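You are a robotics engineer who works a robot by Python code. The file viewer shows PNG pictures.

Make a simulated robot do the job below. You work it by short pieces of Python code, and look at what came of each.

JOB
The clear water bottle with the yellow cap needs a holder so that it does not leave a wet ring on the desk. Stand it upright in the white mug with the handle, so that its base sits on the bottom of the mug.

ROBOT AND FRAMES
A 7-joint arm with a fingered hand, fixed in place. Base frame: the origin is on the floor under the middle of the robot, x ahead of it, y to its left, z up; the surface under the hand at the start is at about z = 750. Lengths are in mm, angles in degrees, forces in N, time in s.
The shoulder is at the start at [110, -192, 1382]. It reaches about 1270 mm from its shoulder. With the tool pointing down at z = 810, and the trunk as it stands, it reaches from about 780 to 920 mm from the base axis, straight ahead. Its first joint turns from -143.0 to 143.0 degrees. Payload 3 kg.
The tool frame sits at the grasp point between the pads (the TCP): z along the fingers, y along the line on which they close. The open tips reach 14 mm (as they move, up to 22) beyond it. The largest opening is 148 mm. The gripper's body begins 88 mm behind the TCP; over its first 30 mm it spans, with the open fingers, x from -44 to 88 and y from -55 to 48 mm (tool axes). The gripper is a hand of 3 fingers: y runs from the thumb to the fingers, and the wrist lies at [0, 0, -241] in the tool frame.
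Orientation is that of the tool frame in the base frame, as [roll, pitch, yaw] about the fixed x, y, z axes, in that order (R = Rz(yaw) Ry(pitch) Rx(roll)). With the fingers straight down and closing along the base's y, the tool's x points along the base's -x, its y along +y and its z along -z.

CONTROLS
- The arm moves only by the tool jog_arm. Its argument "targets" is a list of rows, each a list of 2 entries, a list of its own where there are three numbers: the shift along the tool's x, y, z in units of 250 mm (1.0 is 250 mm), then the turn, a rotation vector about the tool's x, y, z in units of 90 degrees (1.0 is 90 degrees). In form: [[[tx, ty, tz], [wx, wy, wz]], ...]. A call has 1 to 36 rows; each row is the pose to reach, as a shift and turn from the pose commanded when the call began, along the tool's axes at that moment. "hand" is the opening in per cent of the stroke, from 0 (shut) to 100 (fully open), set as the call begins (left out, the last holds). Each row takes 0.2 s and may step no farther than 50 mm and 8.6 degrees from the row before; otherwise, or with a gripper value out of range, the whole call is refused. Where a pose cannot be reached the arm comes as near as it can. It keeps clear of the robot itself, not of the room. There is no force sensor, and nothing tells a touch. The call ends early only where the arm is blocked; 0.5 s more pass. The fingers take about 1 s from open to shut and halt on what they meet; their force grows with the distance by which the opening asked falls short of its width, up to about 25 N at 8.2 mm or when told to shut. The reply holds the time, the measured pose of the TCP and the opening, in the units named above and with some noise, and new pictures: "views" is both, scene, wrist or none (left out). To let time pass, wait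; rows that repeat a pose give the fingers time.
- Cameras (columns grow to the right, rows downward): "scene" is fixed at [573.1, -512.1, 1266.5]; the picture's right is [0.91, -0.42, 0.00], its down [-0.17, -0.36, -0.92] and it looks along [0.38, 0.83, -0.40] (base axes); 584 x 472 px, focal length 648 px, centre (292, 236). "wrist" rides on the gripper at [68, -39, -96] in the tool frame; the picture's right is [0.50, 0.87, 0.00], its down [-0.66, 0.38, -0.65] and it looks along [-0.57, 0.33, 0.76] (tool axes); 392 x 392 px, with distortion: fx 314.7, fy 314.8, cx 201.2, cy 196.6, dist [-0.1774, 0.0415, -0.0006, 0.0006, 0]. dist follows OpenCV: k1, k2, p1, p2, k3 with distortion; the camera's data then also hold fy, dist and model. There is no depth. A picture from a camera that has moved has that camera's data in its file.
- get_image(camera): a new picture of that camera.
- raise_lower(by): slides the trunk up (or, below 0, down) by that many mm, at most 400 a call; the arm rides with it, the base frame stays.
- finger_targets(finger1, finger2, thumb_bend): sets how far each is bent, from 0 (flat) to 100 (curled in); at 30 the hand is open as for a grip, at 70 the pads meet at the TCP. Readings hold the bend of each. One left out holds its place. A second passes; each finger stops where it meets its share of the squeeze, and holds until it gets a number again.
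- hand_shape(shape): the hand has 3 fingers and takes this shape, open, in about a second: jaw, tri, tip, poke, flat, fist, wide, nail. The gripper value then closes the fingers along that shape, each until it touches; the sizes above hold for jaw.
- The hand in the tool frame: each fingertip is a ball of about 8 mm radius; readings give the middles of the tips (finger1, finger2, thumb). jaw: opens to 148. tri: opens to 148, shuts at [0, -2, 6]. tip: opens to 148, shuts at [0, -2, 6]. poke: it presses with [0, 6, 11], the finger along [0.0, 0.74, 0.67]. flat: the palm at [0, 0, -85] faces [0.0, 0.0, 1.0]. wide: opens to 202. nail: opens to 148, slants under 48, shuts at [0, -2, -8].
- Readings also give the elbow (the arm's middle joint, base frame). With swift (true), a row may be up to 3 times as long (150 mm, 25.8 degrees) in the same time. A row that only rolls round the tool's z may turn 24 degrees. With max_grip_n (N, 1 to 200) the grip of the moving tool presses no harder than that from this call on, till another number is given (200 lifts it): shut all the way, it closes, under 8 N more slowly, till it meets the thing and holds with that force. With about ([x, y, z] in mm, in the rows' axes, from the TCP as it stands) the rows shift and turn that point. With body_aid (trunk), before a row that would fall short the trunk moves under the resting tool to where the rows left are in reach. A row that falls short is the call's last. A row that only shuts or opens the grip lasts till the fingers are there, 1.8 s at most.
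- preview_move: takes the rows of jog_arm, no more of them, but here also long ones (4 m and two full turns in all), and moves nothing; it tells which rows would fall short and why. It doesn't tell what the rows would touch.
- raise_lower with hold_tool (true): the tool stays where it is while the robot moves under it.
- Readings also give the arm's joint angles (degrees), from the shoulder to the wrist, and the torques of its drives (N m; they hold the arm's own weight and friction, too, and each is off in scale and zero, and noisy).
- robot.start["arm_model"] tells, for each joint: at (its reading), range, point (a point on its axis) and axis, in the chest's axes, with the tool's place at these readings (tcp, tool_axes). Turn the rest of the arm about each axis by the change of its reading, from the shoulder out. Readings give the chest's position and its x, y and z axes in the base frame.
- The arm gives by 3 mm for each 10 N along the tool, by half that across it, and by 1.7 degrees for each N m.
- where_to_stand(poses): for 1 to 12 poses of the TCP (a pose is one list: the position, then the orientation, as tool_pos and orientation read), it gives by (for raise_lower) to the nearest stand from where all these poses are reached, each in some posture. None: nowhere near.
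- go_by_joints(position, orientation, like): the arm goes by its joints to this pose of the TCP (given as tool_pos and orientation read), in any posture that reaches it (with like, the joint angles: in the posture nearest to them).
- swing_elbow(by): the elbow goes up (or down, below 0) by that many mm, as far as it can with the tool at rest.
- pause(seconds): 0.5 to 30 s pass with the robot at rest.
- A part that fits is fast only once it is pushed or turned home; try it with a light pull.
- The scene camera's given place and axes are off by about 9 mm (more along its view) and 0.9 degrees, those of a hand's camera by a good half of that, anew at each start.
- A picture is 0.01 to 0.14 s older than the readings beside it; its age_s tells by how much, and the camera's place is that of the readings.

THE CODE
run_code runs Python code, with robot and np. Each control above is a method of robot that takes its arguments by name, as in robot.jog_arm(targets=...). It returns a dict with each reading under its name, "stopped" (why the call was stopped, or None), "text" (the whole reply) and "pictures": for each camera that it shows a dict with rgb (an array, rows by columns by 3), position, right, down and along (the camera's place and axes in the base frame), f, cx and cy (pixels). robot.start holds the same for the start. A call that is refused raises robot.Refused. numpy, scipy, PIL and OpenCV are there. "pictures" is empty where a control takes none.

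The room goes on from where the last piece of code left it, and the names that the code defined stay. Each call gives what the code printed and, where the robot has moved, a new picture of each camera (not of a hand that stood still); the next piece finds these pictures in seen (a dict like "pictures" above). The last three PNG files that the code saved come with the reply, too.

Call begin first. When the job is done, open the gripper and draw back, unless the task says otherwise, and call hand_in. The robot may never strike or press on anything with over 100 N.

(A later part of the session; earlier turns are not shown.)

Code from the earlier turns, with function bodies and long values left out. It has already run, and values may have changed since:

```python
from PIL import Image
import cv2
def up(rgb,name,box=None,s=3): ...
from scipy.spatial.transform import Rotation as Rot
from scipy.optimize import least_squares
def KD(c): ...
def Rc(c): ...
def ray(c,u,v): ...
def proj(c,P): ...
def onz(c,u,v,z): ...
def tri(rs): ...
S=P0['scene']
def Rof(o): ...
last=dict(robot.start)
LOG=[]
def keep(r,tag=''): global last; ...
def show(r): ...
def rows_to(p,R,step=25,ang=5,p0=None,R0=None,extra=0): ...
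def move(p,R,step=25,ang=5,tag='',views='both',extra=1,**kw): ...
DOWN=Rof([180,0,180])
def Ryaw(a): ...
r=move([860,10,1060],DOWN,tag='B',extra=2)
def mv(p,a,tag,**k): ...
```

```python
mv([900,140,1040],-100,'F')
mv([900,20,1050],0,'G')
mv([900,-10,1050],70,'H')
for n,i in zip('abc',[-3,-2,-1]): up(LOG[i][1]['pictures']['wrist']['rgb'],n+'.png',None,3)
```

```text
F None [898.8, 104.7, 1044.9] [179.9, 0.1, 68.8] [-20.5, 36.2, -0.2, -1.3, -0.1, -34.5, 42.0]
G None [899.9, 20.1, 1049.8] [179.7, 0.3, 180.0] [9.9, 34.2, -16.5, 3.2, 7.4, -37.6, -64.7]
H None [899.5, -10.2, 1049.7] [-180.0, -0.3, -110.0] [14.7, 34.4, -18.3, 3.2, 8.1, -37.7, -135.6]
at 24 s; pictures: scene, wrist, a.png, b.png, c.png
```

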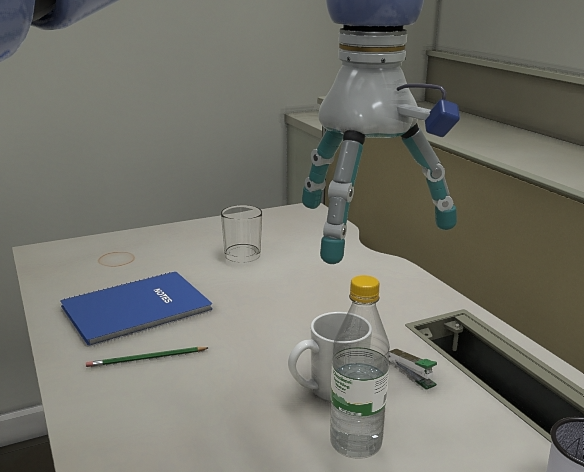

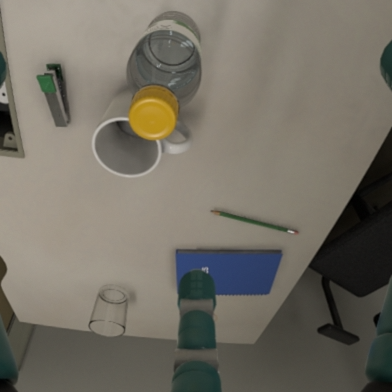

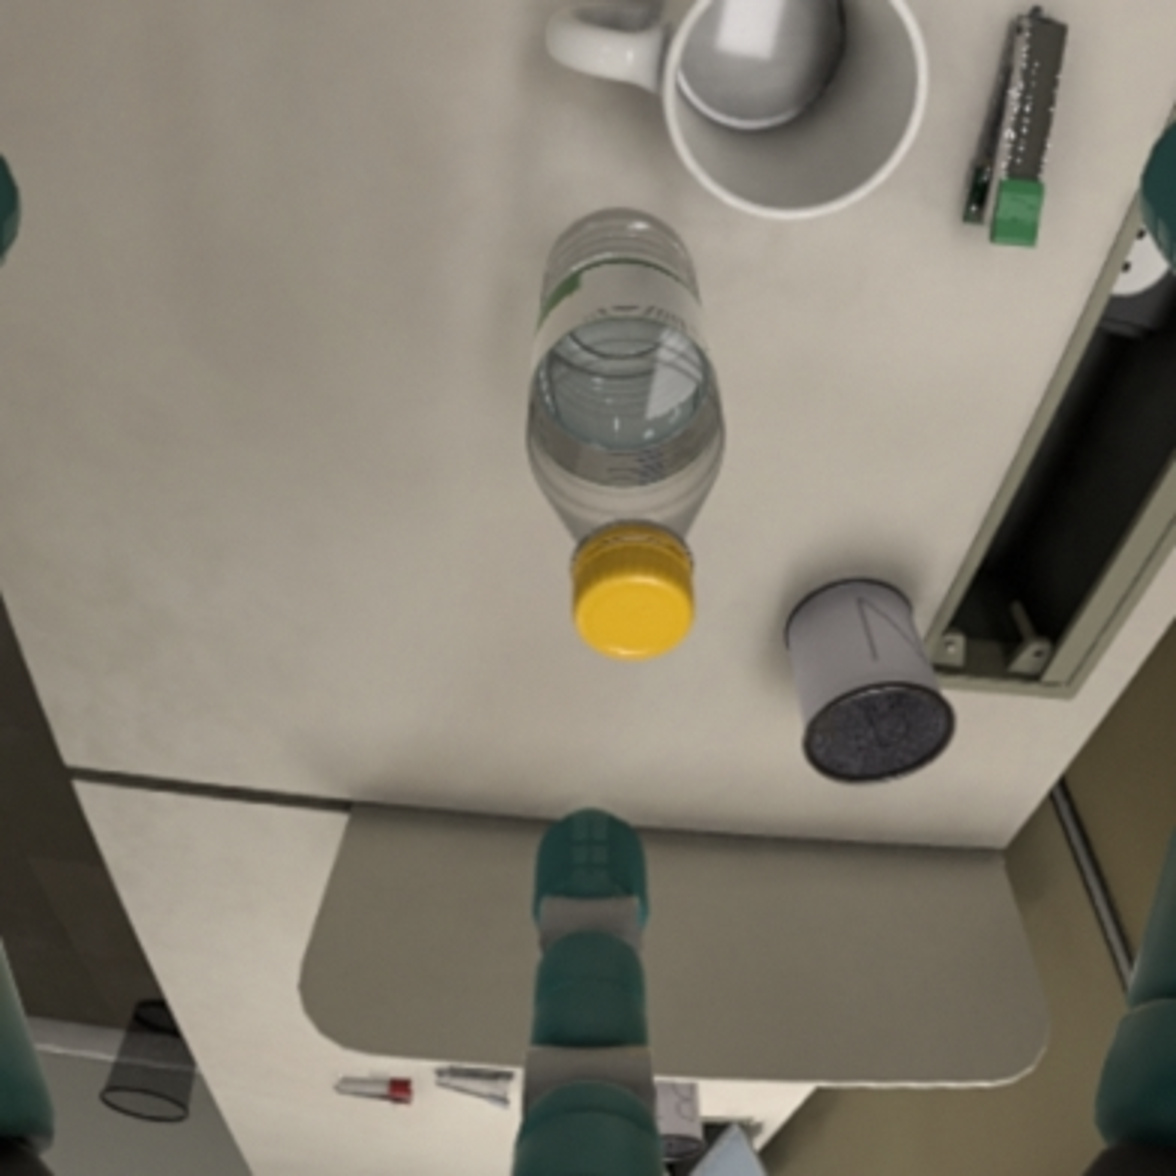

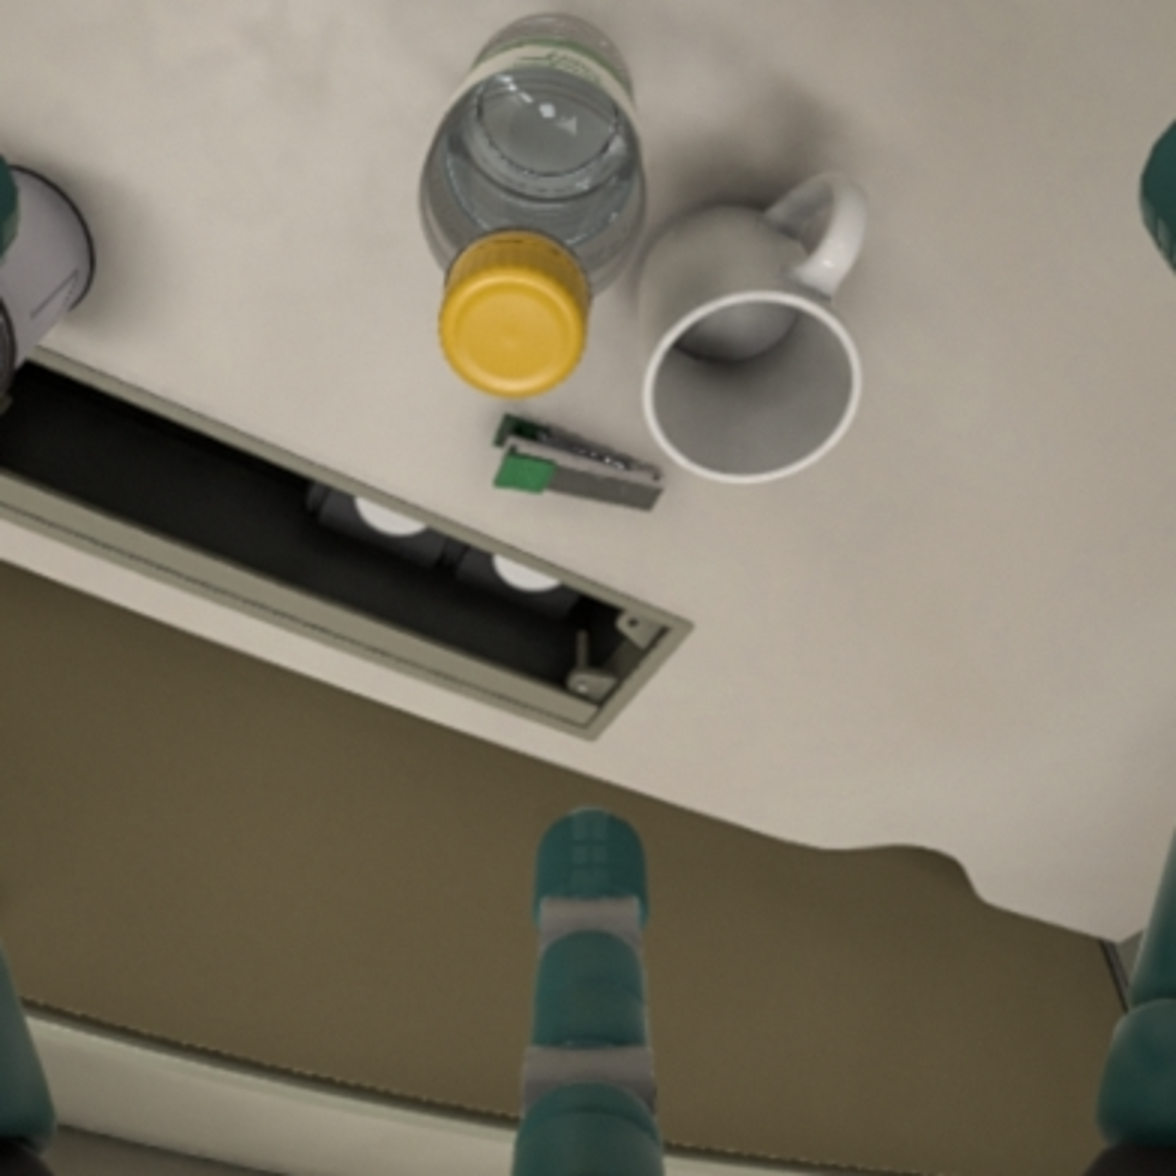

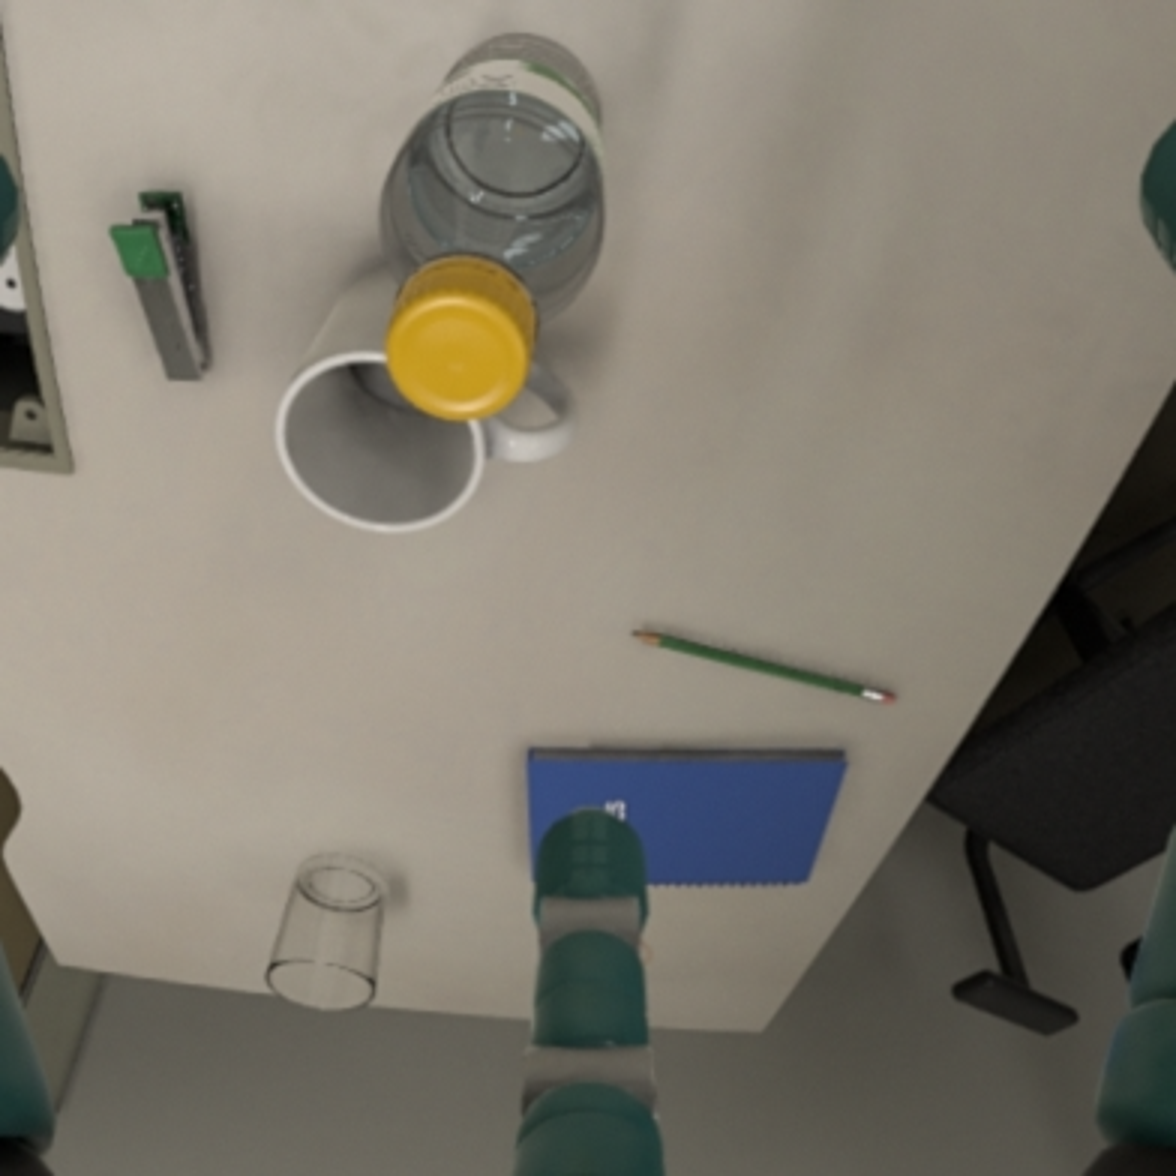

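```python
V={t:r for t,r in LOG}
obs={
'start':dict(cap=(985,708),T1=(860,762),T2=(743,862),T3=(55,625),st=(736,643)),
'A':dict(cap=(902,518),T1=(836,680),T2=(731,781),T3=(101,546),st=(718,553)),
'B':dict(cap=(486,472),T1=(677,663),T2=(584,769),pen=(1132,316),dc=(1096,959)),
'C':dict(cap=(204,289),T1=(583,614),T2=(496,732),pen=(1060,209),st=(386,458),dc=(1066,946)),
'D':dict(cap=(392,531),T1=(1078,395),T2=(1118,559),T3=(486,802),st=(777,448)),
'E':dict(cap=(686,520),st=(1050,84)),
'F':dict(cap=(633,617),st=(1017,213),T3=(1073,698)),
'G':dict(cap=(512,336),T1=(693,625),T2=(594,742),st=(525,473),dc=(1119,942)),
'H':dict(cap=(458,362),T1=(73,473),pen=(632,633),st=(139,251),dc=(57,963))}
sobs=dict(cap=(364.7,281.5),T1=(404.7,324.7),T2=(466,309.5),pen=(208,348),st=(425.9,362.9),dc=(319,201))
names=['cap','T1','T2','T3','st','pen','dc']
def corr(c,x):
    c2=dict(c); R=Rc(c); R2=Rot.from_rotvec(x[3:6],degrees=True).as_matrix()@R
    c2['position']=c['position']+R.T@x[:3]; c2['right'],c2['down'],c2['along']=R2
    return c2
X0=[tri([ray(V[t]['pictures']['wrist'],*(np.array(o[n])/3-.5)) for t,o in obs.items() if n in o])[0] for n in names]
tags=list(obs)
def res(x):
    w=x[:6];s=x[6:12];L=dict(zip(names,x[12:12+21].reshape(-1,3)));e=x[33:].reshape(-1,6);out=[]
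    for i,(t,o) in enumerate(obs.items()):
        c=corr(V[t]['pictures']['wrist'],w+e[i])
        for n,uv in o.items(): out+=list((proj(c,L[n])[0]-(np.array(uv)/3-.5))/.5)
        out+=list(e[i]/[.4,.4,.4,.1,.1,.1])
    c=corr(S,s)
    for n,uv in sobs.items(): out+=list((proj(c,L[n])[0]-uv)/.8)
    out+=list(w/[3,3,5,.5,.5,.5])+list(s/[9,9,15,.9,.9,.9])
    return np.array(out)
x0=np.r_[np.zeros(12),np.ravel(X0),np.zeros(6*len(obs))]
sol=least_squares(res,x0,loss='soft_l1')
x=sol.x; print('w',x[:6].round(2),'s',x[6:12].round(2)); print(dict(zip(names,x[12:33].reshape(-1,3).round(1).tolist()))); print(np.sqrt(np.mean(sol.fun**2)),np.abs(sol.fun).max())
print(x[33:].reshape(-1,6).round(2))
cov=np.linalg.inv(sol.jac.T@sol.jac); print(np.sqrt(np.diag(cov))[:18].round(2))
wx,sx=x[:6],x[6:12]
Sc=corr(S,sx)
for t in ['start','B','E','H']:
    r=V[t]; tips=np.array(r['tool_pos'])+Rof(r['orientation']).apply(r['fingertips']); print(t,proj(Sc,tips).round(1).tolist())
```

```text
w [ 2.79  1.31  8.82  0.52 -0.25 -0.43] s [10.19 -3.39 -4.52 -1.16 -0.67  0.21]
{'cap': [922.0, 15.5, 960.9], 'T1': [1137.0, 222.8, 745.7], 'T2': [1255.2, 222.7, 747.2], 'T3': [1258.5, -213.6, 744.7], 'st': [1070.6, 81.8, 776.0], 'pen': [826.3, 285.9, 747.7], 'dc': [1302.2, 844.2, 734.5]}
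0.5037349690554657 1.7648692191644932
[[-0.12  0.27  0.06 -0.02  0.02 -0.04]
 [ 0.02 -0.14 -0.08 -0.    0.    0.06]
 [-0.2   0.14 -0.09  0.04  0.05  0.06]
 [-0.08  0.25  0.12  0.01  0.04  0.  ]
 [-0.04 -0.27 -0.05 -0.02 -0.   -0.  ]
 [-0.07  0.01  0.01  0.02  0.   -0.04]
 [ 0.15  0.    0.04 -0.02 -0.   -0.  ]
 [ 0.26 -0.16 -0.04 -0.02 -0.12 -0.03]
 [ 0.14 -0.07  0.06  0.04 -0.03 -0.01]]
[0.67 2.99 3.62 0.14 0.18 0.2  3.86 4.7  5.88 0.21 0.27 0.28 0.31 0.35
 4.69 2.06 1.74 5.81]
start [[314.6, 300.4], [440.7, 273.2], [462.7, 349.6]]
B [[234.2, 207.6], [359.3, 188.8], [360.7, 239.6]]
E [[358.1, 175.4], [360.4, 218.2], [247.7, 191.9]]
H [[331.5, 250.5], [312.3, 198.2], [443.3, 219.0]]
at 24 s; pictures: none, as the robot has not moved
```

```python
from scipy.ndimage import map_coordinates, gaussian_filter
E=dict(zip(tags,x[33:].reshape(-1,6)))
def Wc(t): return corr(V[t]['pictures']['wrist'],wx+E.get(t,0))
def circ(c,r,n=72,a0=0,a1=360):
    a=np.radians(np.linspace(a0,a1,n,endpoint=False)); return np.c_[c[0]+r*np.cos(a),c[1]+r*np.sin(a),np.full(n,c[2])]
m0=tri([ray(Wc(t),u/3-.5,v/3-.5) for t,(u,v) in dict(B=(718,466),C=(577,360),D=(775,243),G=(752,386),H=(381,441)).items()]); print(m0)
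def ridge(cam,c,r,w=3.5):
    g=gaussian_filter(cam['rgb'].astype(float).min(2),.6)
    P=proj(cam,circ(c,r)); cc=P.mean(0); out=[]
    for p in P:
        n=(p-cc)/np.linalg.norm(p-cc); ts=np.linspace(-w,w,57); q=p+ts[:,None]*n
        if q.min()<4 or q[:,0].max()>g.shape[1]-5 or q[:,1].max()>g.shape[0]-5: continue
        f=lambda q: map_coordinates(g,[q[:,1],q[:,0]],order=3)
        v=f(q)-.5*(f(q+2*n)+f(q-2*n)); i=v.argmax()
        if 0<i<56 and v[i]>10: out.append(q[i])
    return np.array(out)
def rimres(cams,pts,p):
    out=[]
    for c,ps in zip(cams,pts):
        for u,v in ps:
            q=onz(c,u,v,p[2]); out.append(np.hypot(*(q[:2]-p[:2]))-p[3])
    return np.array(out)
cams=[Wc(t) for t in 'BCDFGH']
p=np.r_[m0[0],38]
for it in range(3):
    pts=[ridge(c,p[:3],p[3]) for c in cams]
    s=least_squares(lambda p:rimres(cams,pts,p),p,loss='soft_l1',f_scale=.4);p=s.x;print(p.round(2),[len(q) for q in pts],np.median(np.abs(s.fun)))
MUG=p
def overlay(cam,sets,name,box=None,s=3):
    im=cam['rgb']; 
    if box is None: box=(0,0,im.shape[1],im.shape[0])
    im=np.array(Image.fromarray(im).crop(box).resize(((box[2]-box[0])*s,(box[3]-box[1])*s),Image.BICUBIC))
    for P,col in sets:
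        for u,v in proj(cam,P): cv2.circle(im,(int(round((u+.5-box[0])*s)),int(round((v+.5-box[1])*s))),1,col,-1)
    if name: Image.fromarray(im).save(name)
    return im
CAP=x[12:15]
sets=[(circ(MUG,MUG[3]),(255,0,0)),(circ(CAP,15),(0,0,255)),(circ([CAP[0],CAP[1],750],30),(0,0,255)),(circ([CAP[0],CAP[1],870],30),(0,0,255))]
overlay(Sc,sets,'a.png',(260,250,460,472),5)
overlay(Wc('D'),sets,'b.png')
ims=[]
for t in ['start','A','B','C','E','G','H']:
    r=V[t]; tips=np.array(r['tool_pos'])+Rof(r['orientation']).apply(r['fingertips']); c=corr(r['pictures']['scene'],sx); row=[]
    for tp in tips:
        u,v=proj(c,tp)[0].astype(int)
        a=np.linspace(0,2*np.pi,24)[:,None]
        row.append(overlay(c,[(tp,(255,0,0)),(tp+8*(np.cos(a)*c['right']+np.sin(a)*c['down']),(255,255,0))],None,(u-20,v-20,u+20,v+20),5))
    ims.append(np.vstack(row))
Image.fromarray(np.hstack(ims)).save('c.png')
```

```text
(array([957.54892924, 121.46925093, 834.21189011]), [np.float64(0.23818110769523076), np.float64(0.45311027953610356), np.float64(0.5585489833295725), np.float64(0.4287148332300271), np.float64(0.43167967950267344)])
[957.31 120.8  840.44  38.01] [72, 72, 72, 49, 72, 61] 0.19838895988840122
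[957.31 120.8  840.43  38.01] [72, 72, 72, 50, 72, 62] 0.1855880709250961
[957.31 120.8  840.44  38.01] [72, 72, 72, 50, 72, 62] 0.18559622939618592
at 24 s; pictures: a.png, b.png, c.png
```

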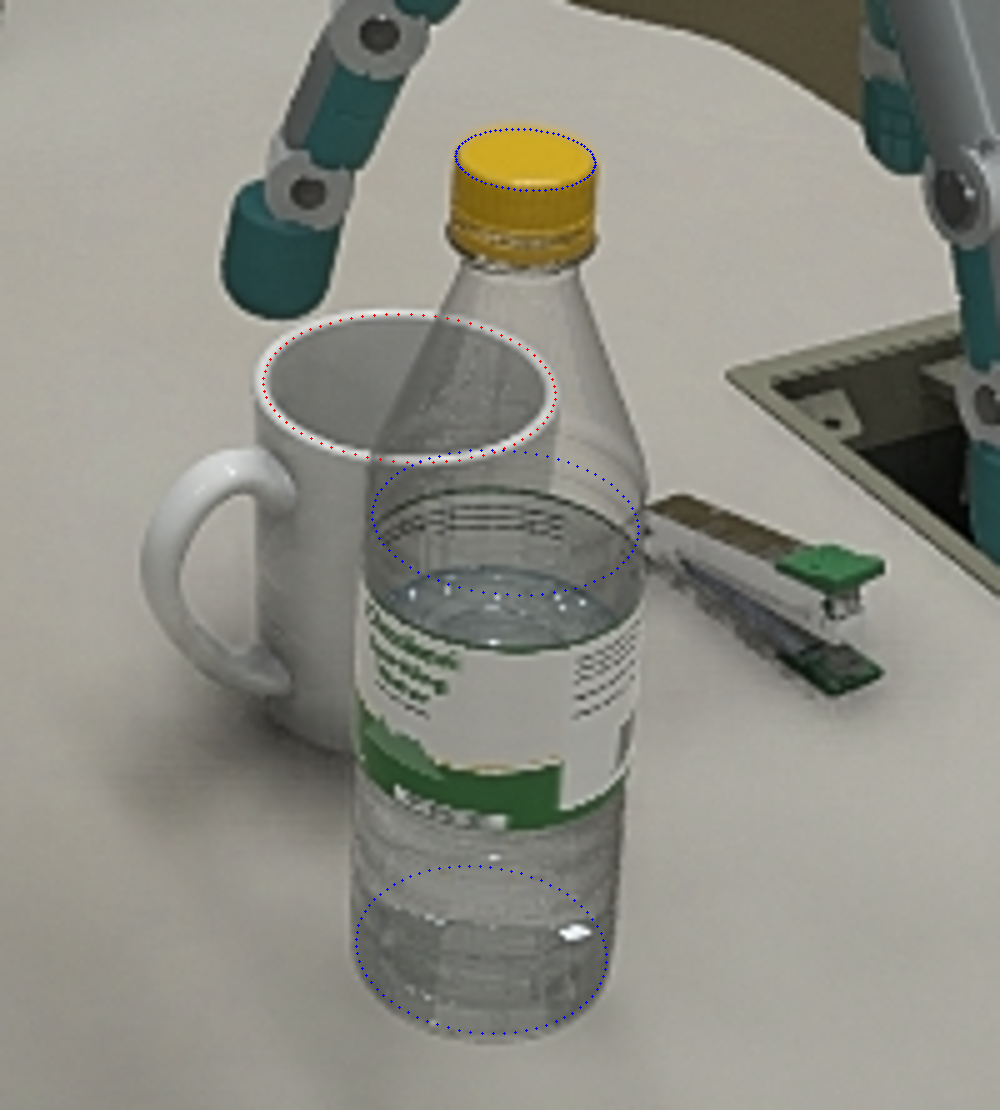

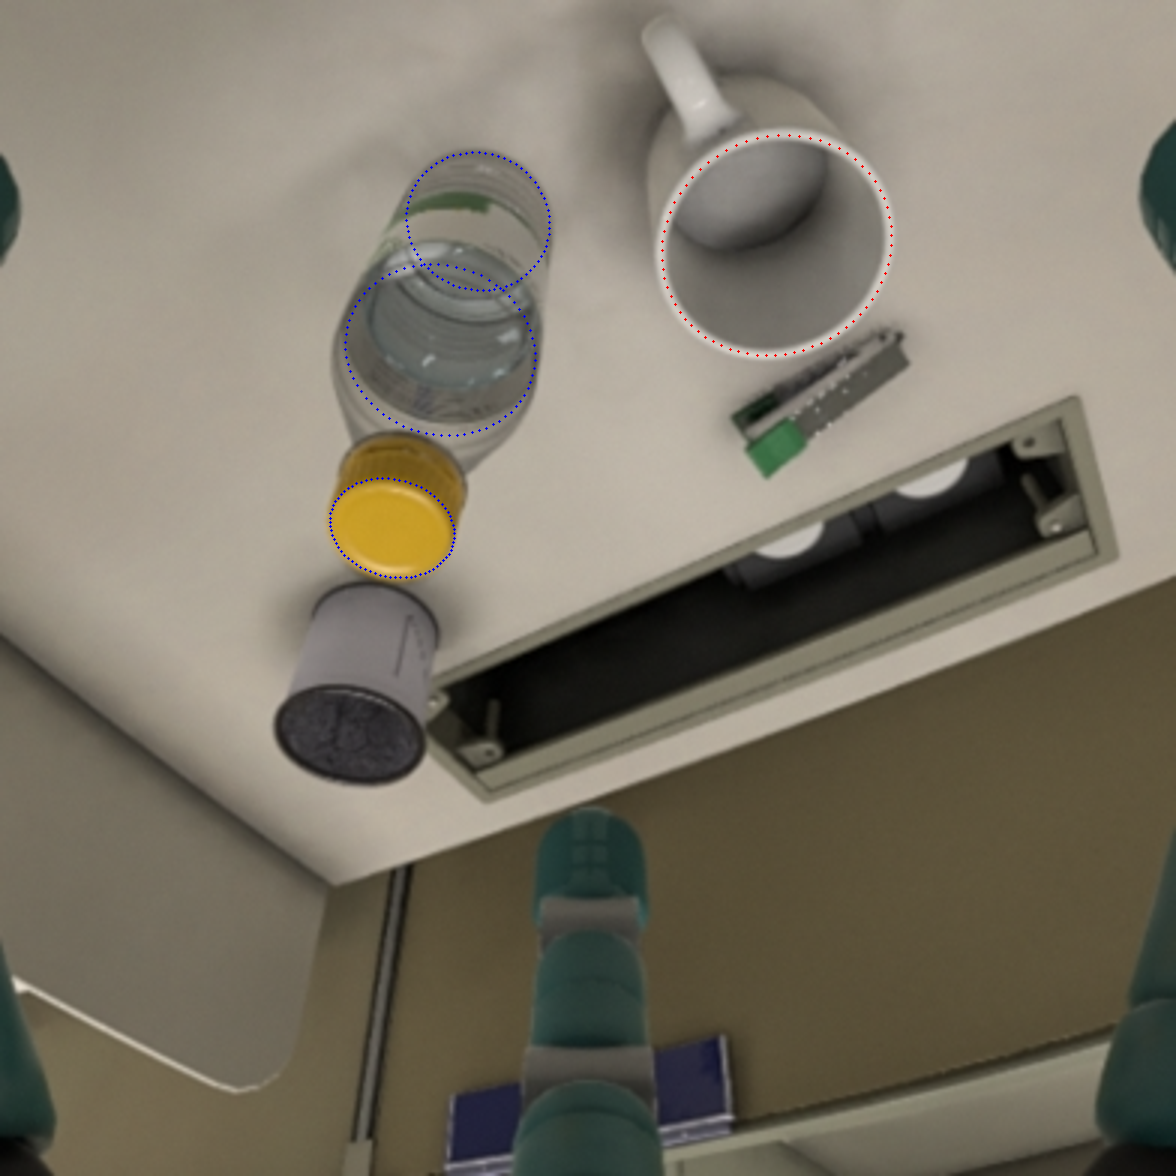

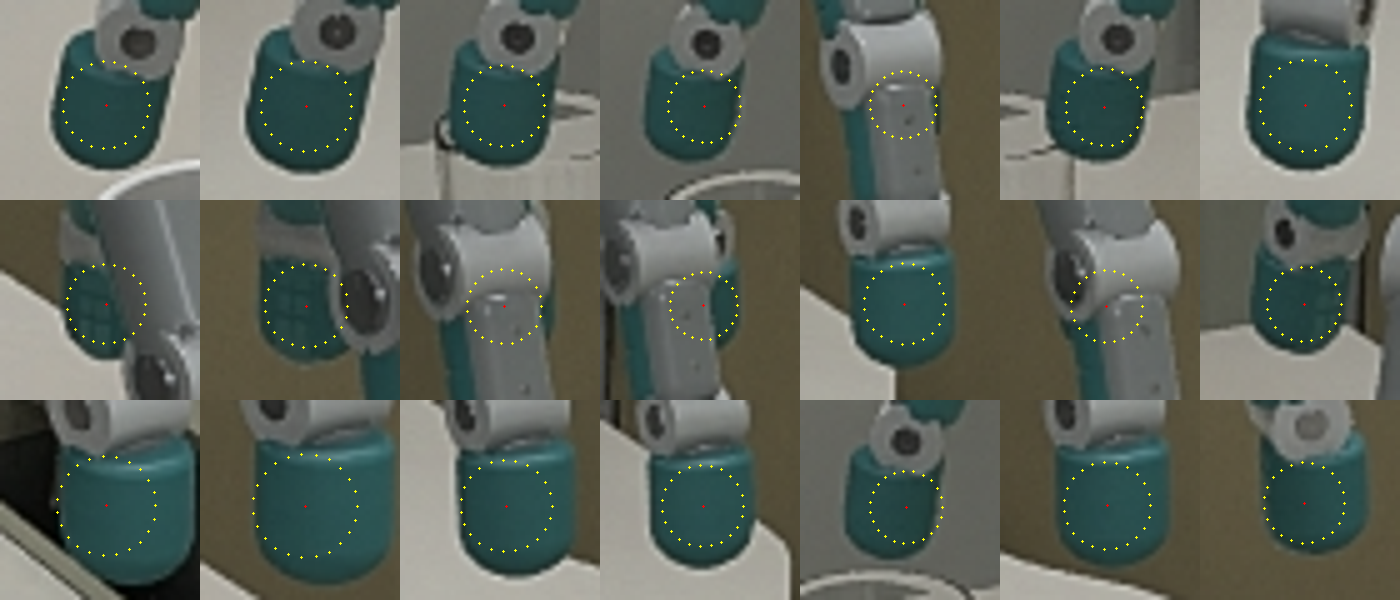

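```python
def Rt(yaw,tilt,az=20):
    # fingers lean outward along azimuth az
    ax=np.array([np.sin(np.radians(az)),-np.cos(np.radians(az)),0])
    return Rot.from_rotvec(ax*tilt,degrees=True)*Ryaw(yaw)
def pose(p,R): return [float(v) for v in list(p)+list(R.as_euler('xyz',degrees=True))]
print(Rt(0,10).apply([0,0,1]))
for tilt in [0,4,8,12,16,20]:
    R=Rt(0,tilt)
    ps=[pose([922,15.5,955],R),pose([922,15.5,1070],R),pose([957.3,120.8,1070],R),pose([957.3,120.8,955],R)]
    try:
        r=robot.where_to_stand(poses=ps); print(tilt,r['text'])
    except Exception as e: print(tilt,e)
```

```text
[ 0.16317591  0.05939117 -0.98480775]
0 by: None
4 by: None
8 by: None
12 by: 0.0
16 by: -100.0
20 by: -100.0
at 24 s; pictures: scene, wrist
```

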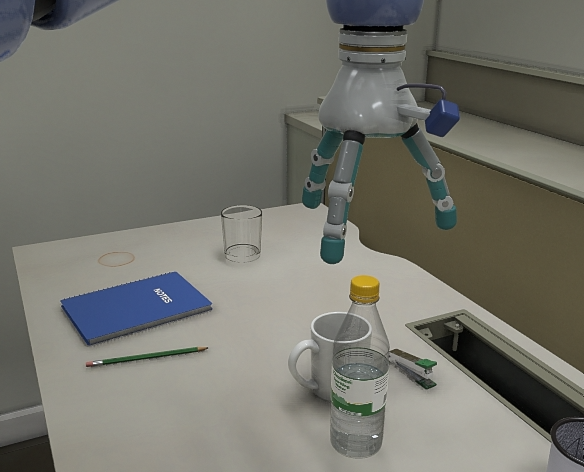

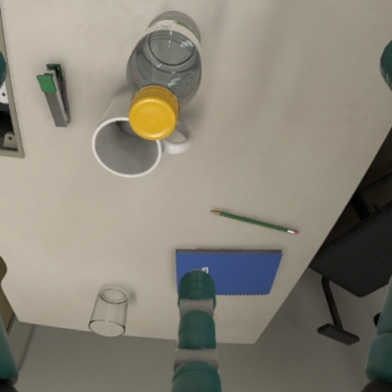

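```python
AM=robot.start['arm_model']
q0=np.array(AM['at']);PT=np.array(AM['point']);AX=np.array(AM['axis']);RG=np.array(AM['range'])
CH=np.array(robot.start['chest position']);CA=np.array(robot.start['chest axes'])
def fk(q,dz=0):
    p=np.array(AM['tcp'],float);R=Rot.from_matrix(np.array(AM['tool_axes']).T)
    for i in range(6,-1,-1):
        r=Rot.from_rotvec(AX[i]*(q[i]-q0[i]),degrees=True); p=PT[i]+r.apply(p-PT[i]); R=r*R
    C=Rot.from_matrix(CA.T)
    return CH+C.apply(p)+[0,0,dz],C*R
for t in 'BFH':
    r=V[t];p,R=fk(r['joint angles'],r['chest position'][2]-CH[2]);print(p.round(1),r['tool_pos'],R.as_euler('xyz',degrees=True).round(1),r['orientation'])
def ik(p,R,qi,dz=0):
    f=lambda q:(lambda a:np.r_[a[0]-p,4*(a[1]*R.inv()).as_rotvec(degrees=True),0.002*(q-qi)])(fk(q,dz))
    s=least_squares(f,np.clip(qi,RG[:,0]+.1,RG[:,1]-.1),bounds=(RG[:,0],RG[:,1]));return s.x,np.linalg.norm(s.fun[:6])
qi=np.array(V['C']['joint angles'])
for tilt in [0,6,8,10,12,14]:
    for z in [900,960,1020,1070,1120]:
        q,e=ik([957.3,120.8,z],Rt(0,tilt),qi); print(tilt,z,q.round(0),round(e,1))
```

```text
[ 888.6    5.7 1039.3] [859.8, 9.4, 1059.9] [-179.7    0.5  179.9] [-179.7, 0.3, 179.9]
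[ 891.7  135.2 1045.7] [898.8, 104.7, 1044.9] [180.    0.3  68.8] [179.9, 0.1, 68.8]
[ 927.3   -1.3 1036.7] [899.5, -10.2, 1049.7] [-179.7   -0.2 -110. ] [-180.0, -0.3, -110.0]
0 900 [-14.  29.  -3.   5.  -0. -35. -70.] 23.9
0 960 [-14.  31.  -3.   5.   0. -36. -70.] 21.6
0 1020 [-14.  32.  -3.   5.   1. -38. -69.] 22.6
0 1070 [-14.  33.  -3.   5.   1. -39. -69.] 25.9
0 1120 [-14.  35.  -3.   4.   2. -39. -69.] 31.6
6 900 [-14.  29.  -3.   5.  -0. -34. -70.] 6.7
6 960 [-14.  31.  -3.   5.   0. -35. -70.] 4.3
6 1020 [-14.  32.  -3.   5.   1. -37. -69.] 5.2
6 1070 [-14.  33.  -3.   5.   1. -38. -69.] 8.5
6 1120 [-14.  35.  -3.   5.   2. -39. -69.] 14.0
8 900 [-14.  29.  -3.   5.  -0. -33. -70.] 1.0
8 960 [ -8.  31.  -8.   5.   0. -35. -67.] 0.0
8 1020 [-10.  32.  -6.   5.   1. -36. -68.] 0.0
8 1070 [-14.  33.  -3.   5.   1. -38. -69.] 2.7
8 1120 [-14.  35.  -3.   5.   2. -39. -69.] 8.2
10 900 [ -4.  29. -11.   4.  -2. -32. -65.] 0.0
10 960 [ -1.  31. -12.   4.   0. -33. -64.] 0.0
10 1020 [ -2.  33. -12.   4.   2. -35. -64.] 0.0
10 1070 [ -5.  34.  -9.   5.   3. -37. -65.] 0.0
10 1120 [-14.  35.  -3.   5.   2. -38. -69.] 2.5
12 900 [  0.  30. -14.   3.  -2. -30. -63.] 0.0
12 960 [  2.  32. -15.   3.   1. -32. -62.] 0.0
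12 1020 [  2.  33. -15.   3.   3. -34. -62.] 0.0
12 1070 [  0.  34. -13.   4.   5. -35. -62.] 0.0
12 1120 [ -5.  35.  -9.   5.   4. -37. -65.] 0.0
14 900 [  3.  31. -16.   2.  -1. -28. -61.] 0.0
14 960 [  5.  33. -17.   2.   2. -30. -60.] 0.0
14 1020 [  5.  34. -17.   2.   4. -32. -60.] 0.0
14 1070 [  4.  35. -16.   3.   6. -34. -60.] 0.0
14 1120 [  1.  36. -13.   4.   6. -36. -62.] 0.0
at 24 s; pictures: none, as the robot has not moved
```

```python
for nm,p in [('bottle',[922,15.5,958]),('mug',[957.3,120.8,960]),('mughi',[957.3,120.8,1065])]:
    for tilt in [0,4,6,7,8,9,10,11]:
        r=robot.where_to_stand(poses=[pose(p,Rt(0,tilt))]); print(nm,tilt,r['text'])
```

```text
bottle 0 by: -100.0
bottle 4 by: -100.0
bottle 6 by: -100.0
bottle 7 by: -100.0
bottle 8 by: 0.0
bottle 9 by: 0.0
bottle 10 by: 0.0
bottle 11 by: 0.0
mug 0 by: None
mug 4 by: None
mug 6 by: None
mug 7 by: None
mug 8 by: None
mug 9 by: None
mug 10 by: None
mug 11 by: 0.0
mughi 0 by: None
mughi 4 by: None
mughi 6 by: None
mughi 7 by: None
mughi 8 by: None
mughi 9 by: None
mughi 10 by: None
mughi 11 by: 100.0
at 24 s; pictures: scene, wrist
```

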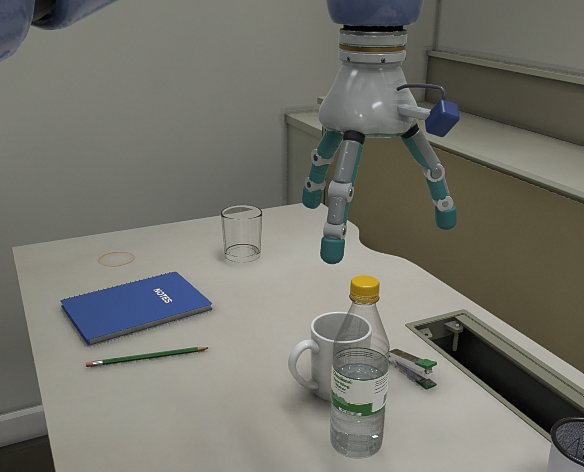

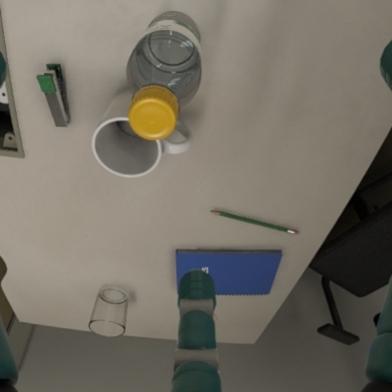

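```python
mv([850,-110,1040],0,'I')
ims=[]
for sh in ['jaw','tri','tip','nail']:
    r=robot.hand_shape(shape=sh); keep(r)
    z=[[0,0,0],[0,0,0]]
    r=keep(robot.jog_arm(targets=[z]*3,hand=21,views='both'),'sh_'+sh)
    print(sh,r['gripper_width'],r['bend'],r['fingertips'])
    c=corr(r['pictures']['scene'],sx); u,v=proj(c,r['tool_pos'])[0].astype(int)
    ims.append(overlay(c,[(np.array(r['tool_pos'])+Rof(r['orientation']).apply(r['fingertips']),(255,0,0))],None,(u-70,v-130,u+70,v+30),4))
Image.fromarray(np.vstack([np.hstack(ims[:2]),np.hstack(ims[2:])])).save('a.png')
```

```text
I None [849.7, -110.1, 1039.5] [-179.9, -0.1, 179.8] [43.2, 31.6, -32.8, 6.3, 4.9, -39.1, -65.2]
jaw 31.2 [62.0, 62.0, 62.0] [[19.9, 10.7, 6.0], [-20.3, 10.8, 4.7], [-0.4, -24.1, 6.0]]
tri 30.8 [62.0, 62.0, 62.0] [[20.5, 10.7, 4.4], [-20.6, 12.2, 5.3], [0.1, -22.8, 6.4]]
tip 29.6 [62.0, 62.0, 62.0] [[19.9, 11.9, 6.6], [-20.3, 10.9, 5.8], [-0.3, -23.4, 5.6]]
nail 30.7 [67.0, 67.0, 55.0] [[19.5, 10.6, -9.4], [-19.9, 10.6, -8.2], [-0.1, -22.8, -7.5]]
at 43 s; pictures: scene, wrist, a.png
```

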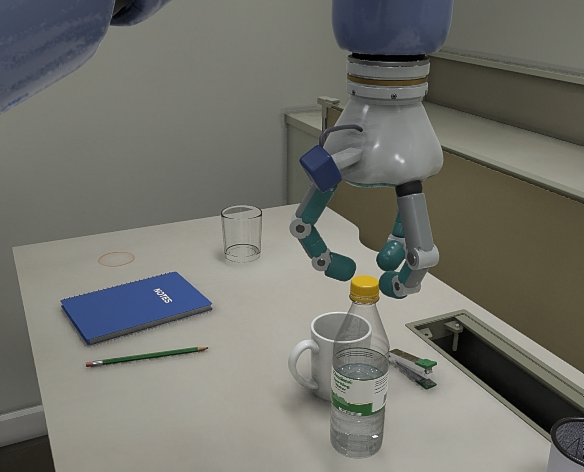

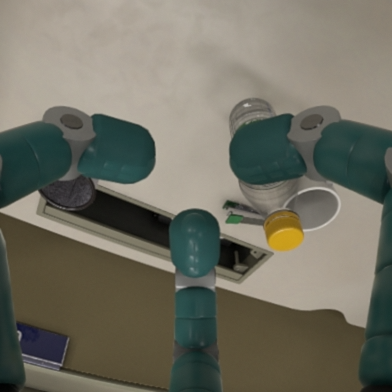

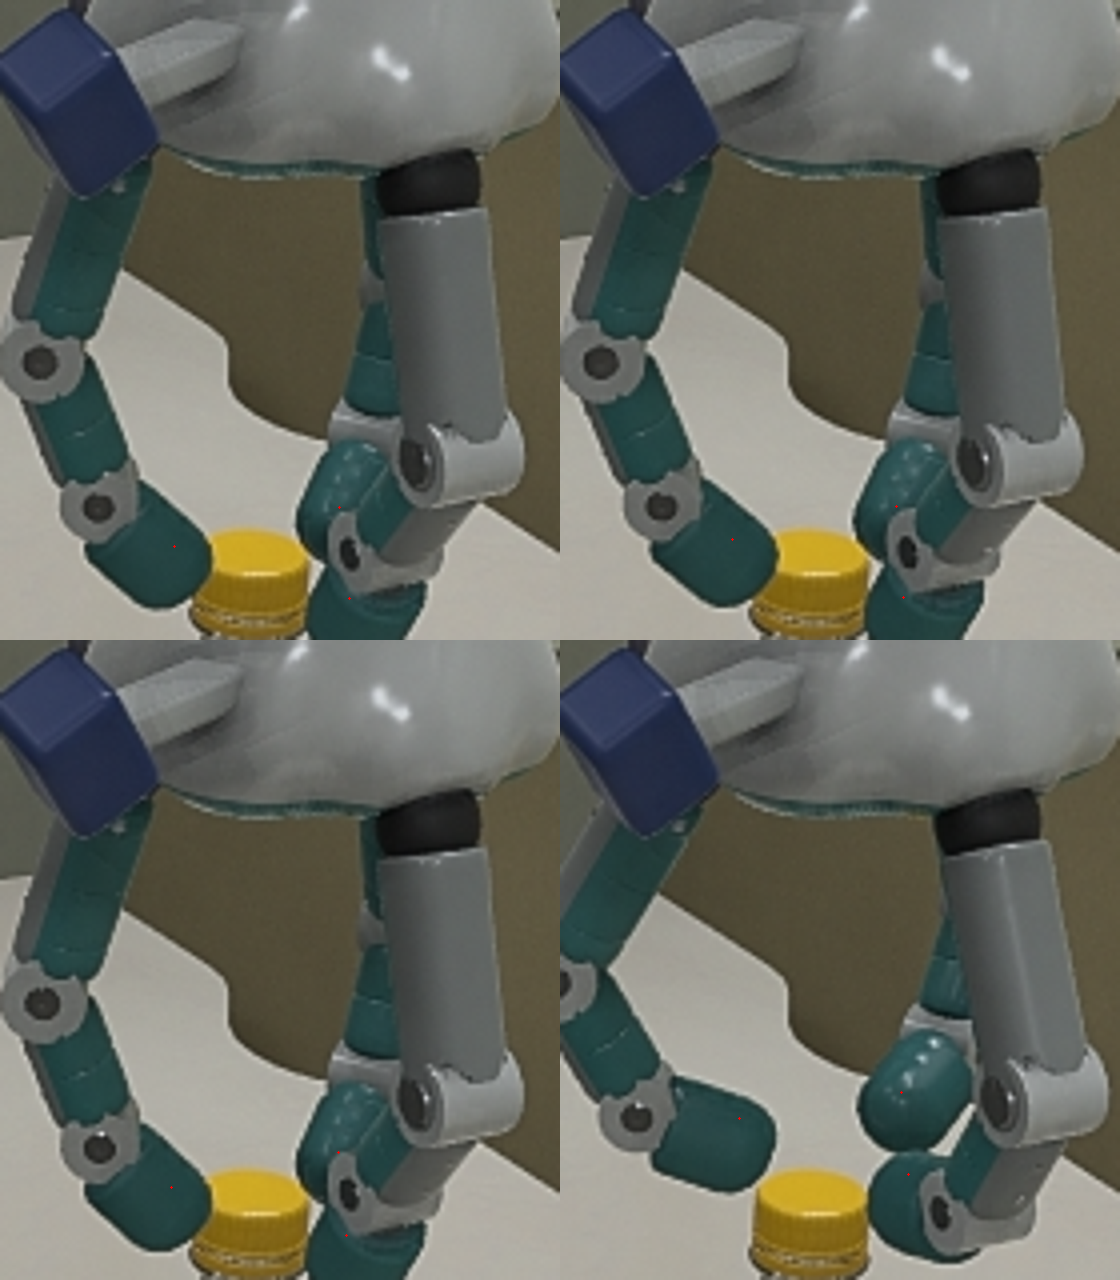

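```python
keep(robot.hand_shape(shape='tri'))
RG_=Rt(-70,12.5)
def chain(wps,step=25,ang=5):
    p0=np.array(last['tool_pos']);R0=Rof(last['orientation']);rows=[];pa,Ra=p0,R0
    for p,R in wps:
        p=np.array(p,float);w=(Ra.inv()*R).as_rotvec(degrees=True)
        n=int(max(1,np.ceil(np.linalg.norm(p-pa)/step),np.ceil(np.linalg.norm(w)/ang)))
        for i in range(1,n+1):
            pi=pa+(p-pa)*i/n;Ri=Ra*Rot.from_rotvec(w*i/n,degrees=True)
            rows.append([list(map(float,R0.inv().apply(pi-p0)/250)),list(map(float,(R0.inv()*Ri).as_rotvec(degrees=True)/90))])
        pa,Ra=p,R
    return rows
for tl in [12,13,14]:
    R=Rt(-70,tl)
    print(tl,robot.preview_move(targets=chain([([920,15,1040],R),([920,15,960],R),([920,15,1075],R),([956,120,1075],R),([956,120,960],R)],40,10))['text'])
```

```text
12 every row is in reach
fingertips at the last pose, as now bent (base frame): [[970.0, 201.0, 965.0], [1019.0, 70.0, 964.0], [883.0, 95.0, 939.0]]
13 every row is in reach
fingertips at the last pose, as now bent (base frame): [[970.0, 201.0, 965.0], [1019.0, 70.0, 965.0], [884.0, 95.0, 938.0]]
14 every row is in reach
fingertips at the last pose, as now bent (base frame): [[970.0, 201.0, 966.0], [1019.0, 70.0, 966.0], [884.0, 95.0, 937.0]]
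at 44 s; pictures: scene, wrist
```

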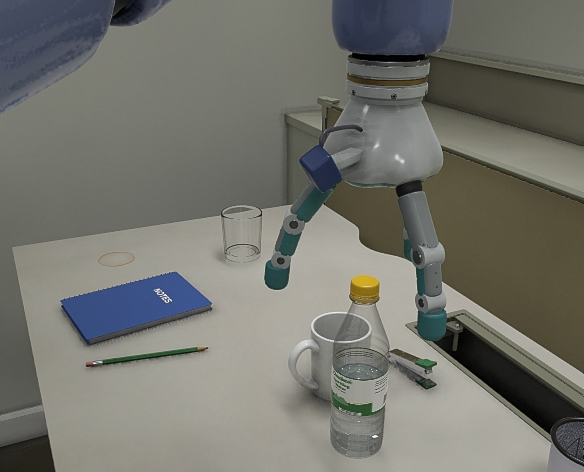

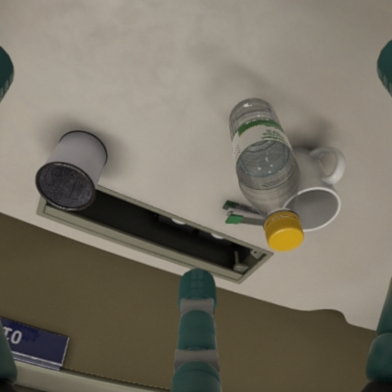

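```python
def go(p,R,tag,step=25,ang=5,extra=3,**k):
    r=move(p,R,step,ang,tag=tag,extra=extra,**k); V[tag]=r
    print(tag,r['stopped'],r['tool_pos'],r['orientation'],'err deg',(Rof(r['orientation'])*R.inv()).as_rotvec(degrees=True).round(2),r['gripper_width'],r['joint angles']); return r
V.update({t:r for t,r in LOG})
go([920,15,1050],RG_,'J')
go([956,120,1075],RG_,'K',hand=36)
go([956,120,965],RG_,'L')
for n,t in zip('abc','JKL'): up(V[t]['pictures']['wrist']['rgb'],n+'.png',None,3)
```

```text
J None [919.1, 16.1, 1051.0] [167.7, -0.3, 110.3] err deg [0.21 0.29 0.3 ] 147.6 [20.5, 28.3, -24.3, 9.9, -5.7, -37.9, 4.4]
K None [957.6, 120.7, 1075.4] [167.3, 0.3, 109.8] err deg [-0.21 -0.29 -0.2 ] 53.1 [-7.9, 35.1, -8.4, 0.2, 2.9, -30.9, 5.3]
L None [956.9, 119.2, 963.9] [167.6, 0.0, 109.9] err deg [-0.03  0.09 -0.1 ] 52.9 [-3.4, 31.8, -11.6, 0.6, 0.6, -28.4, 6.9]
at 52 s; pictures: scene, wrist, a.png, b.png, c.png
```

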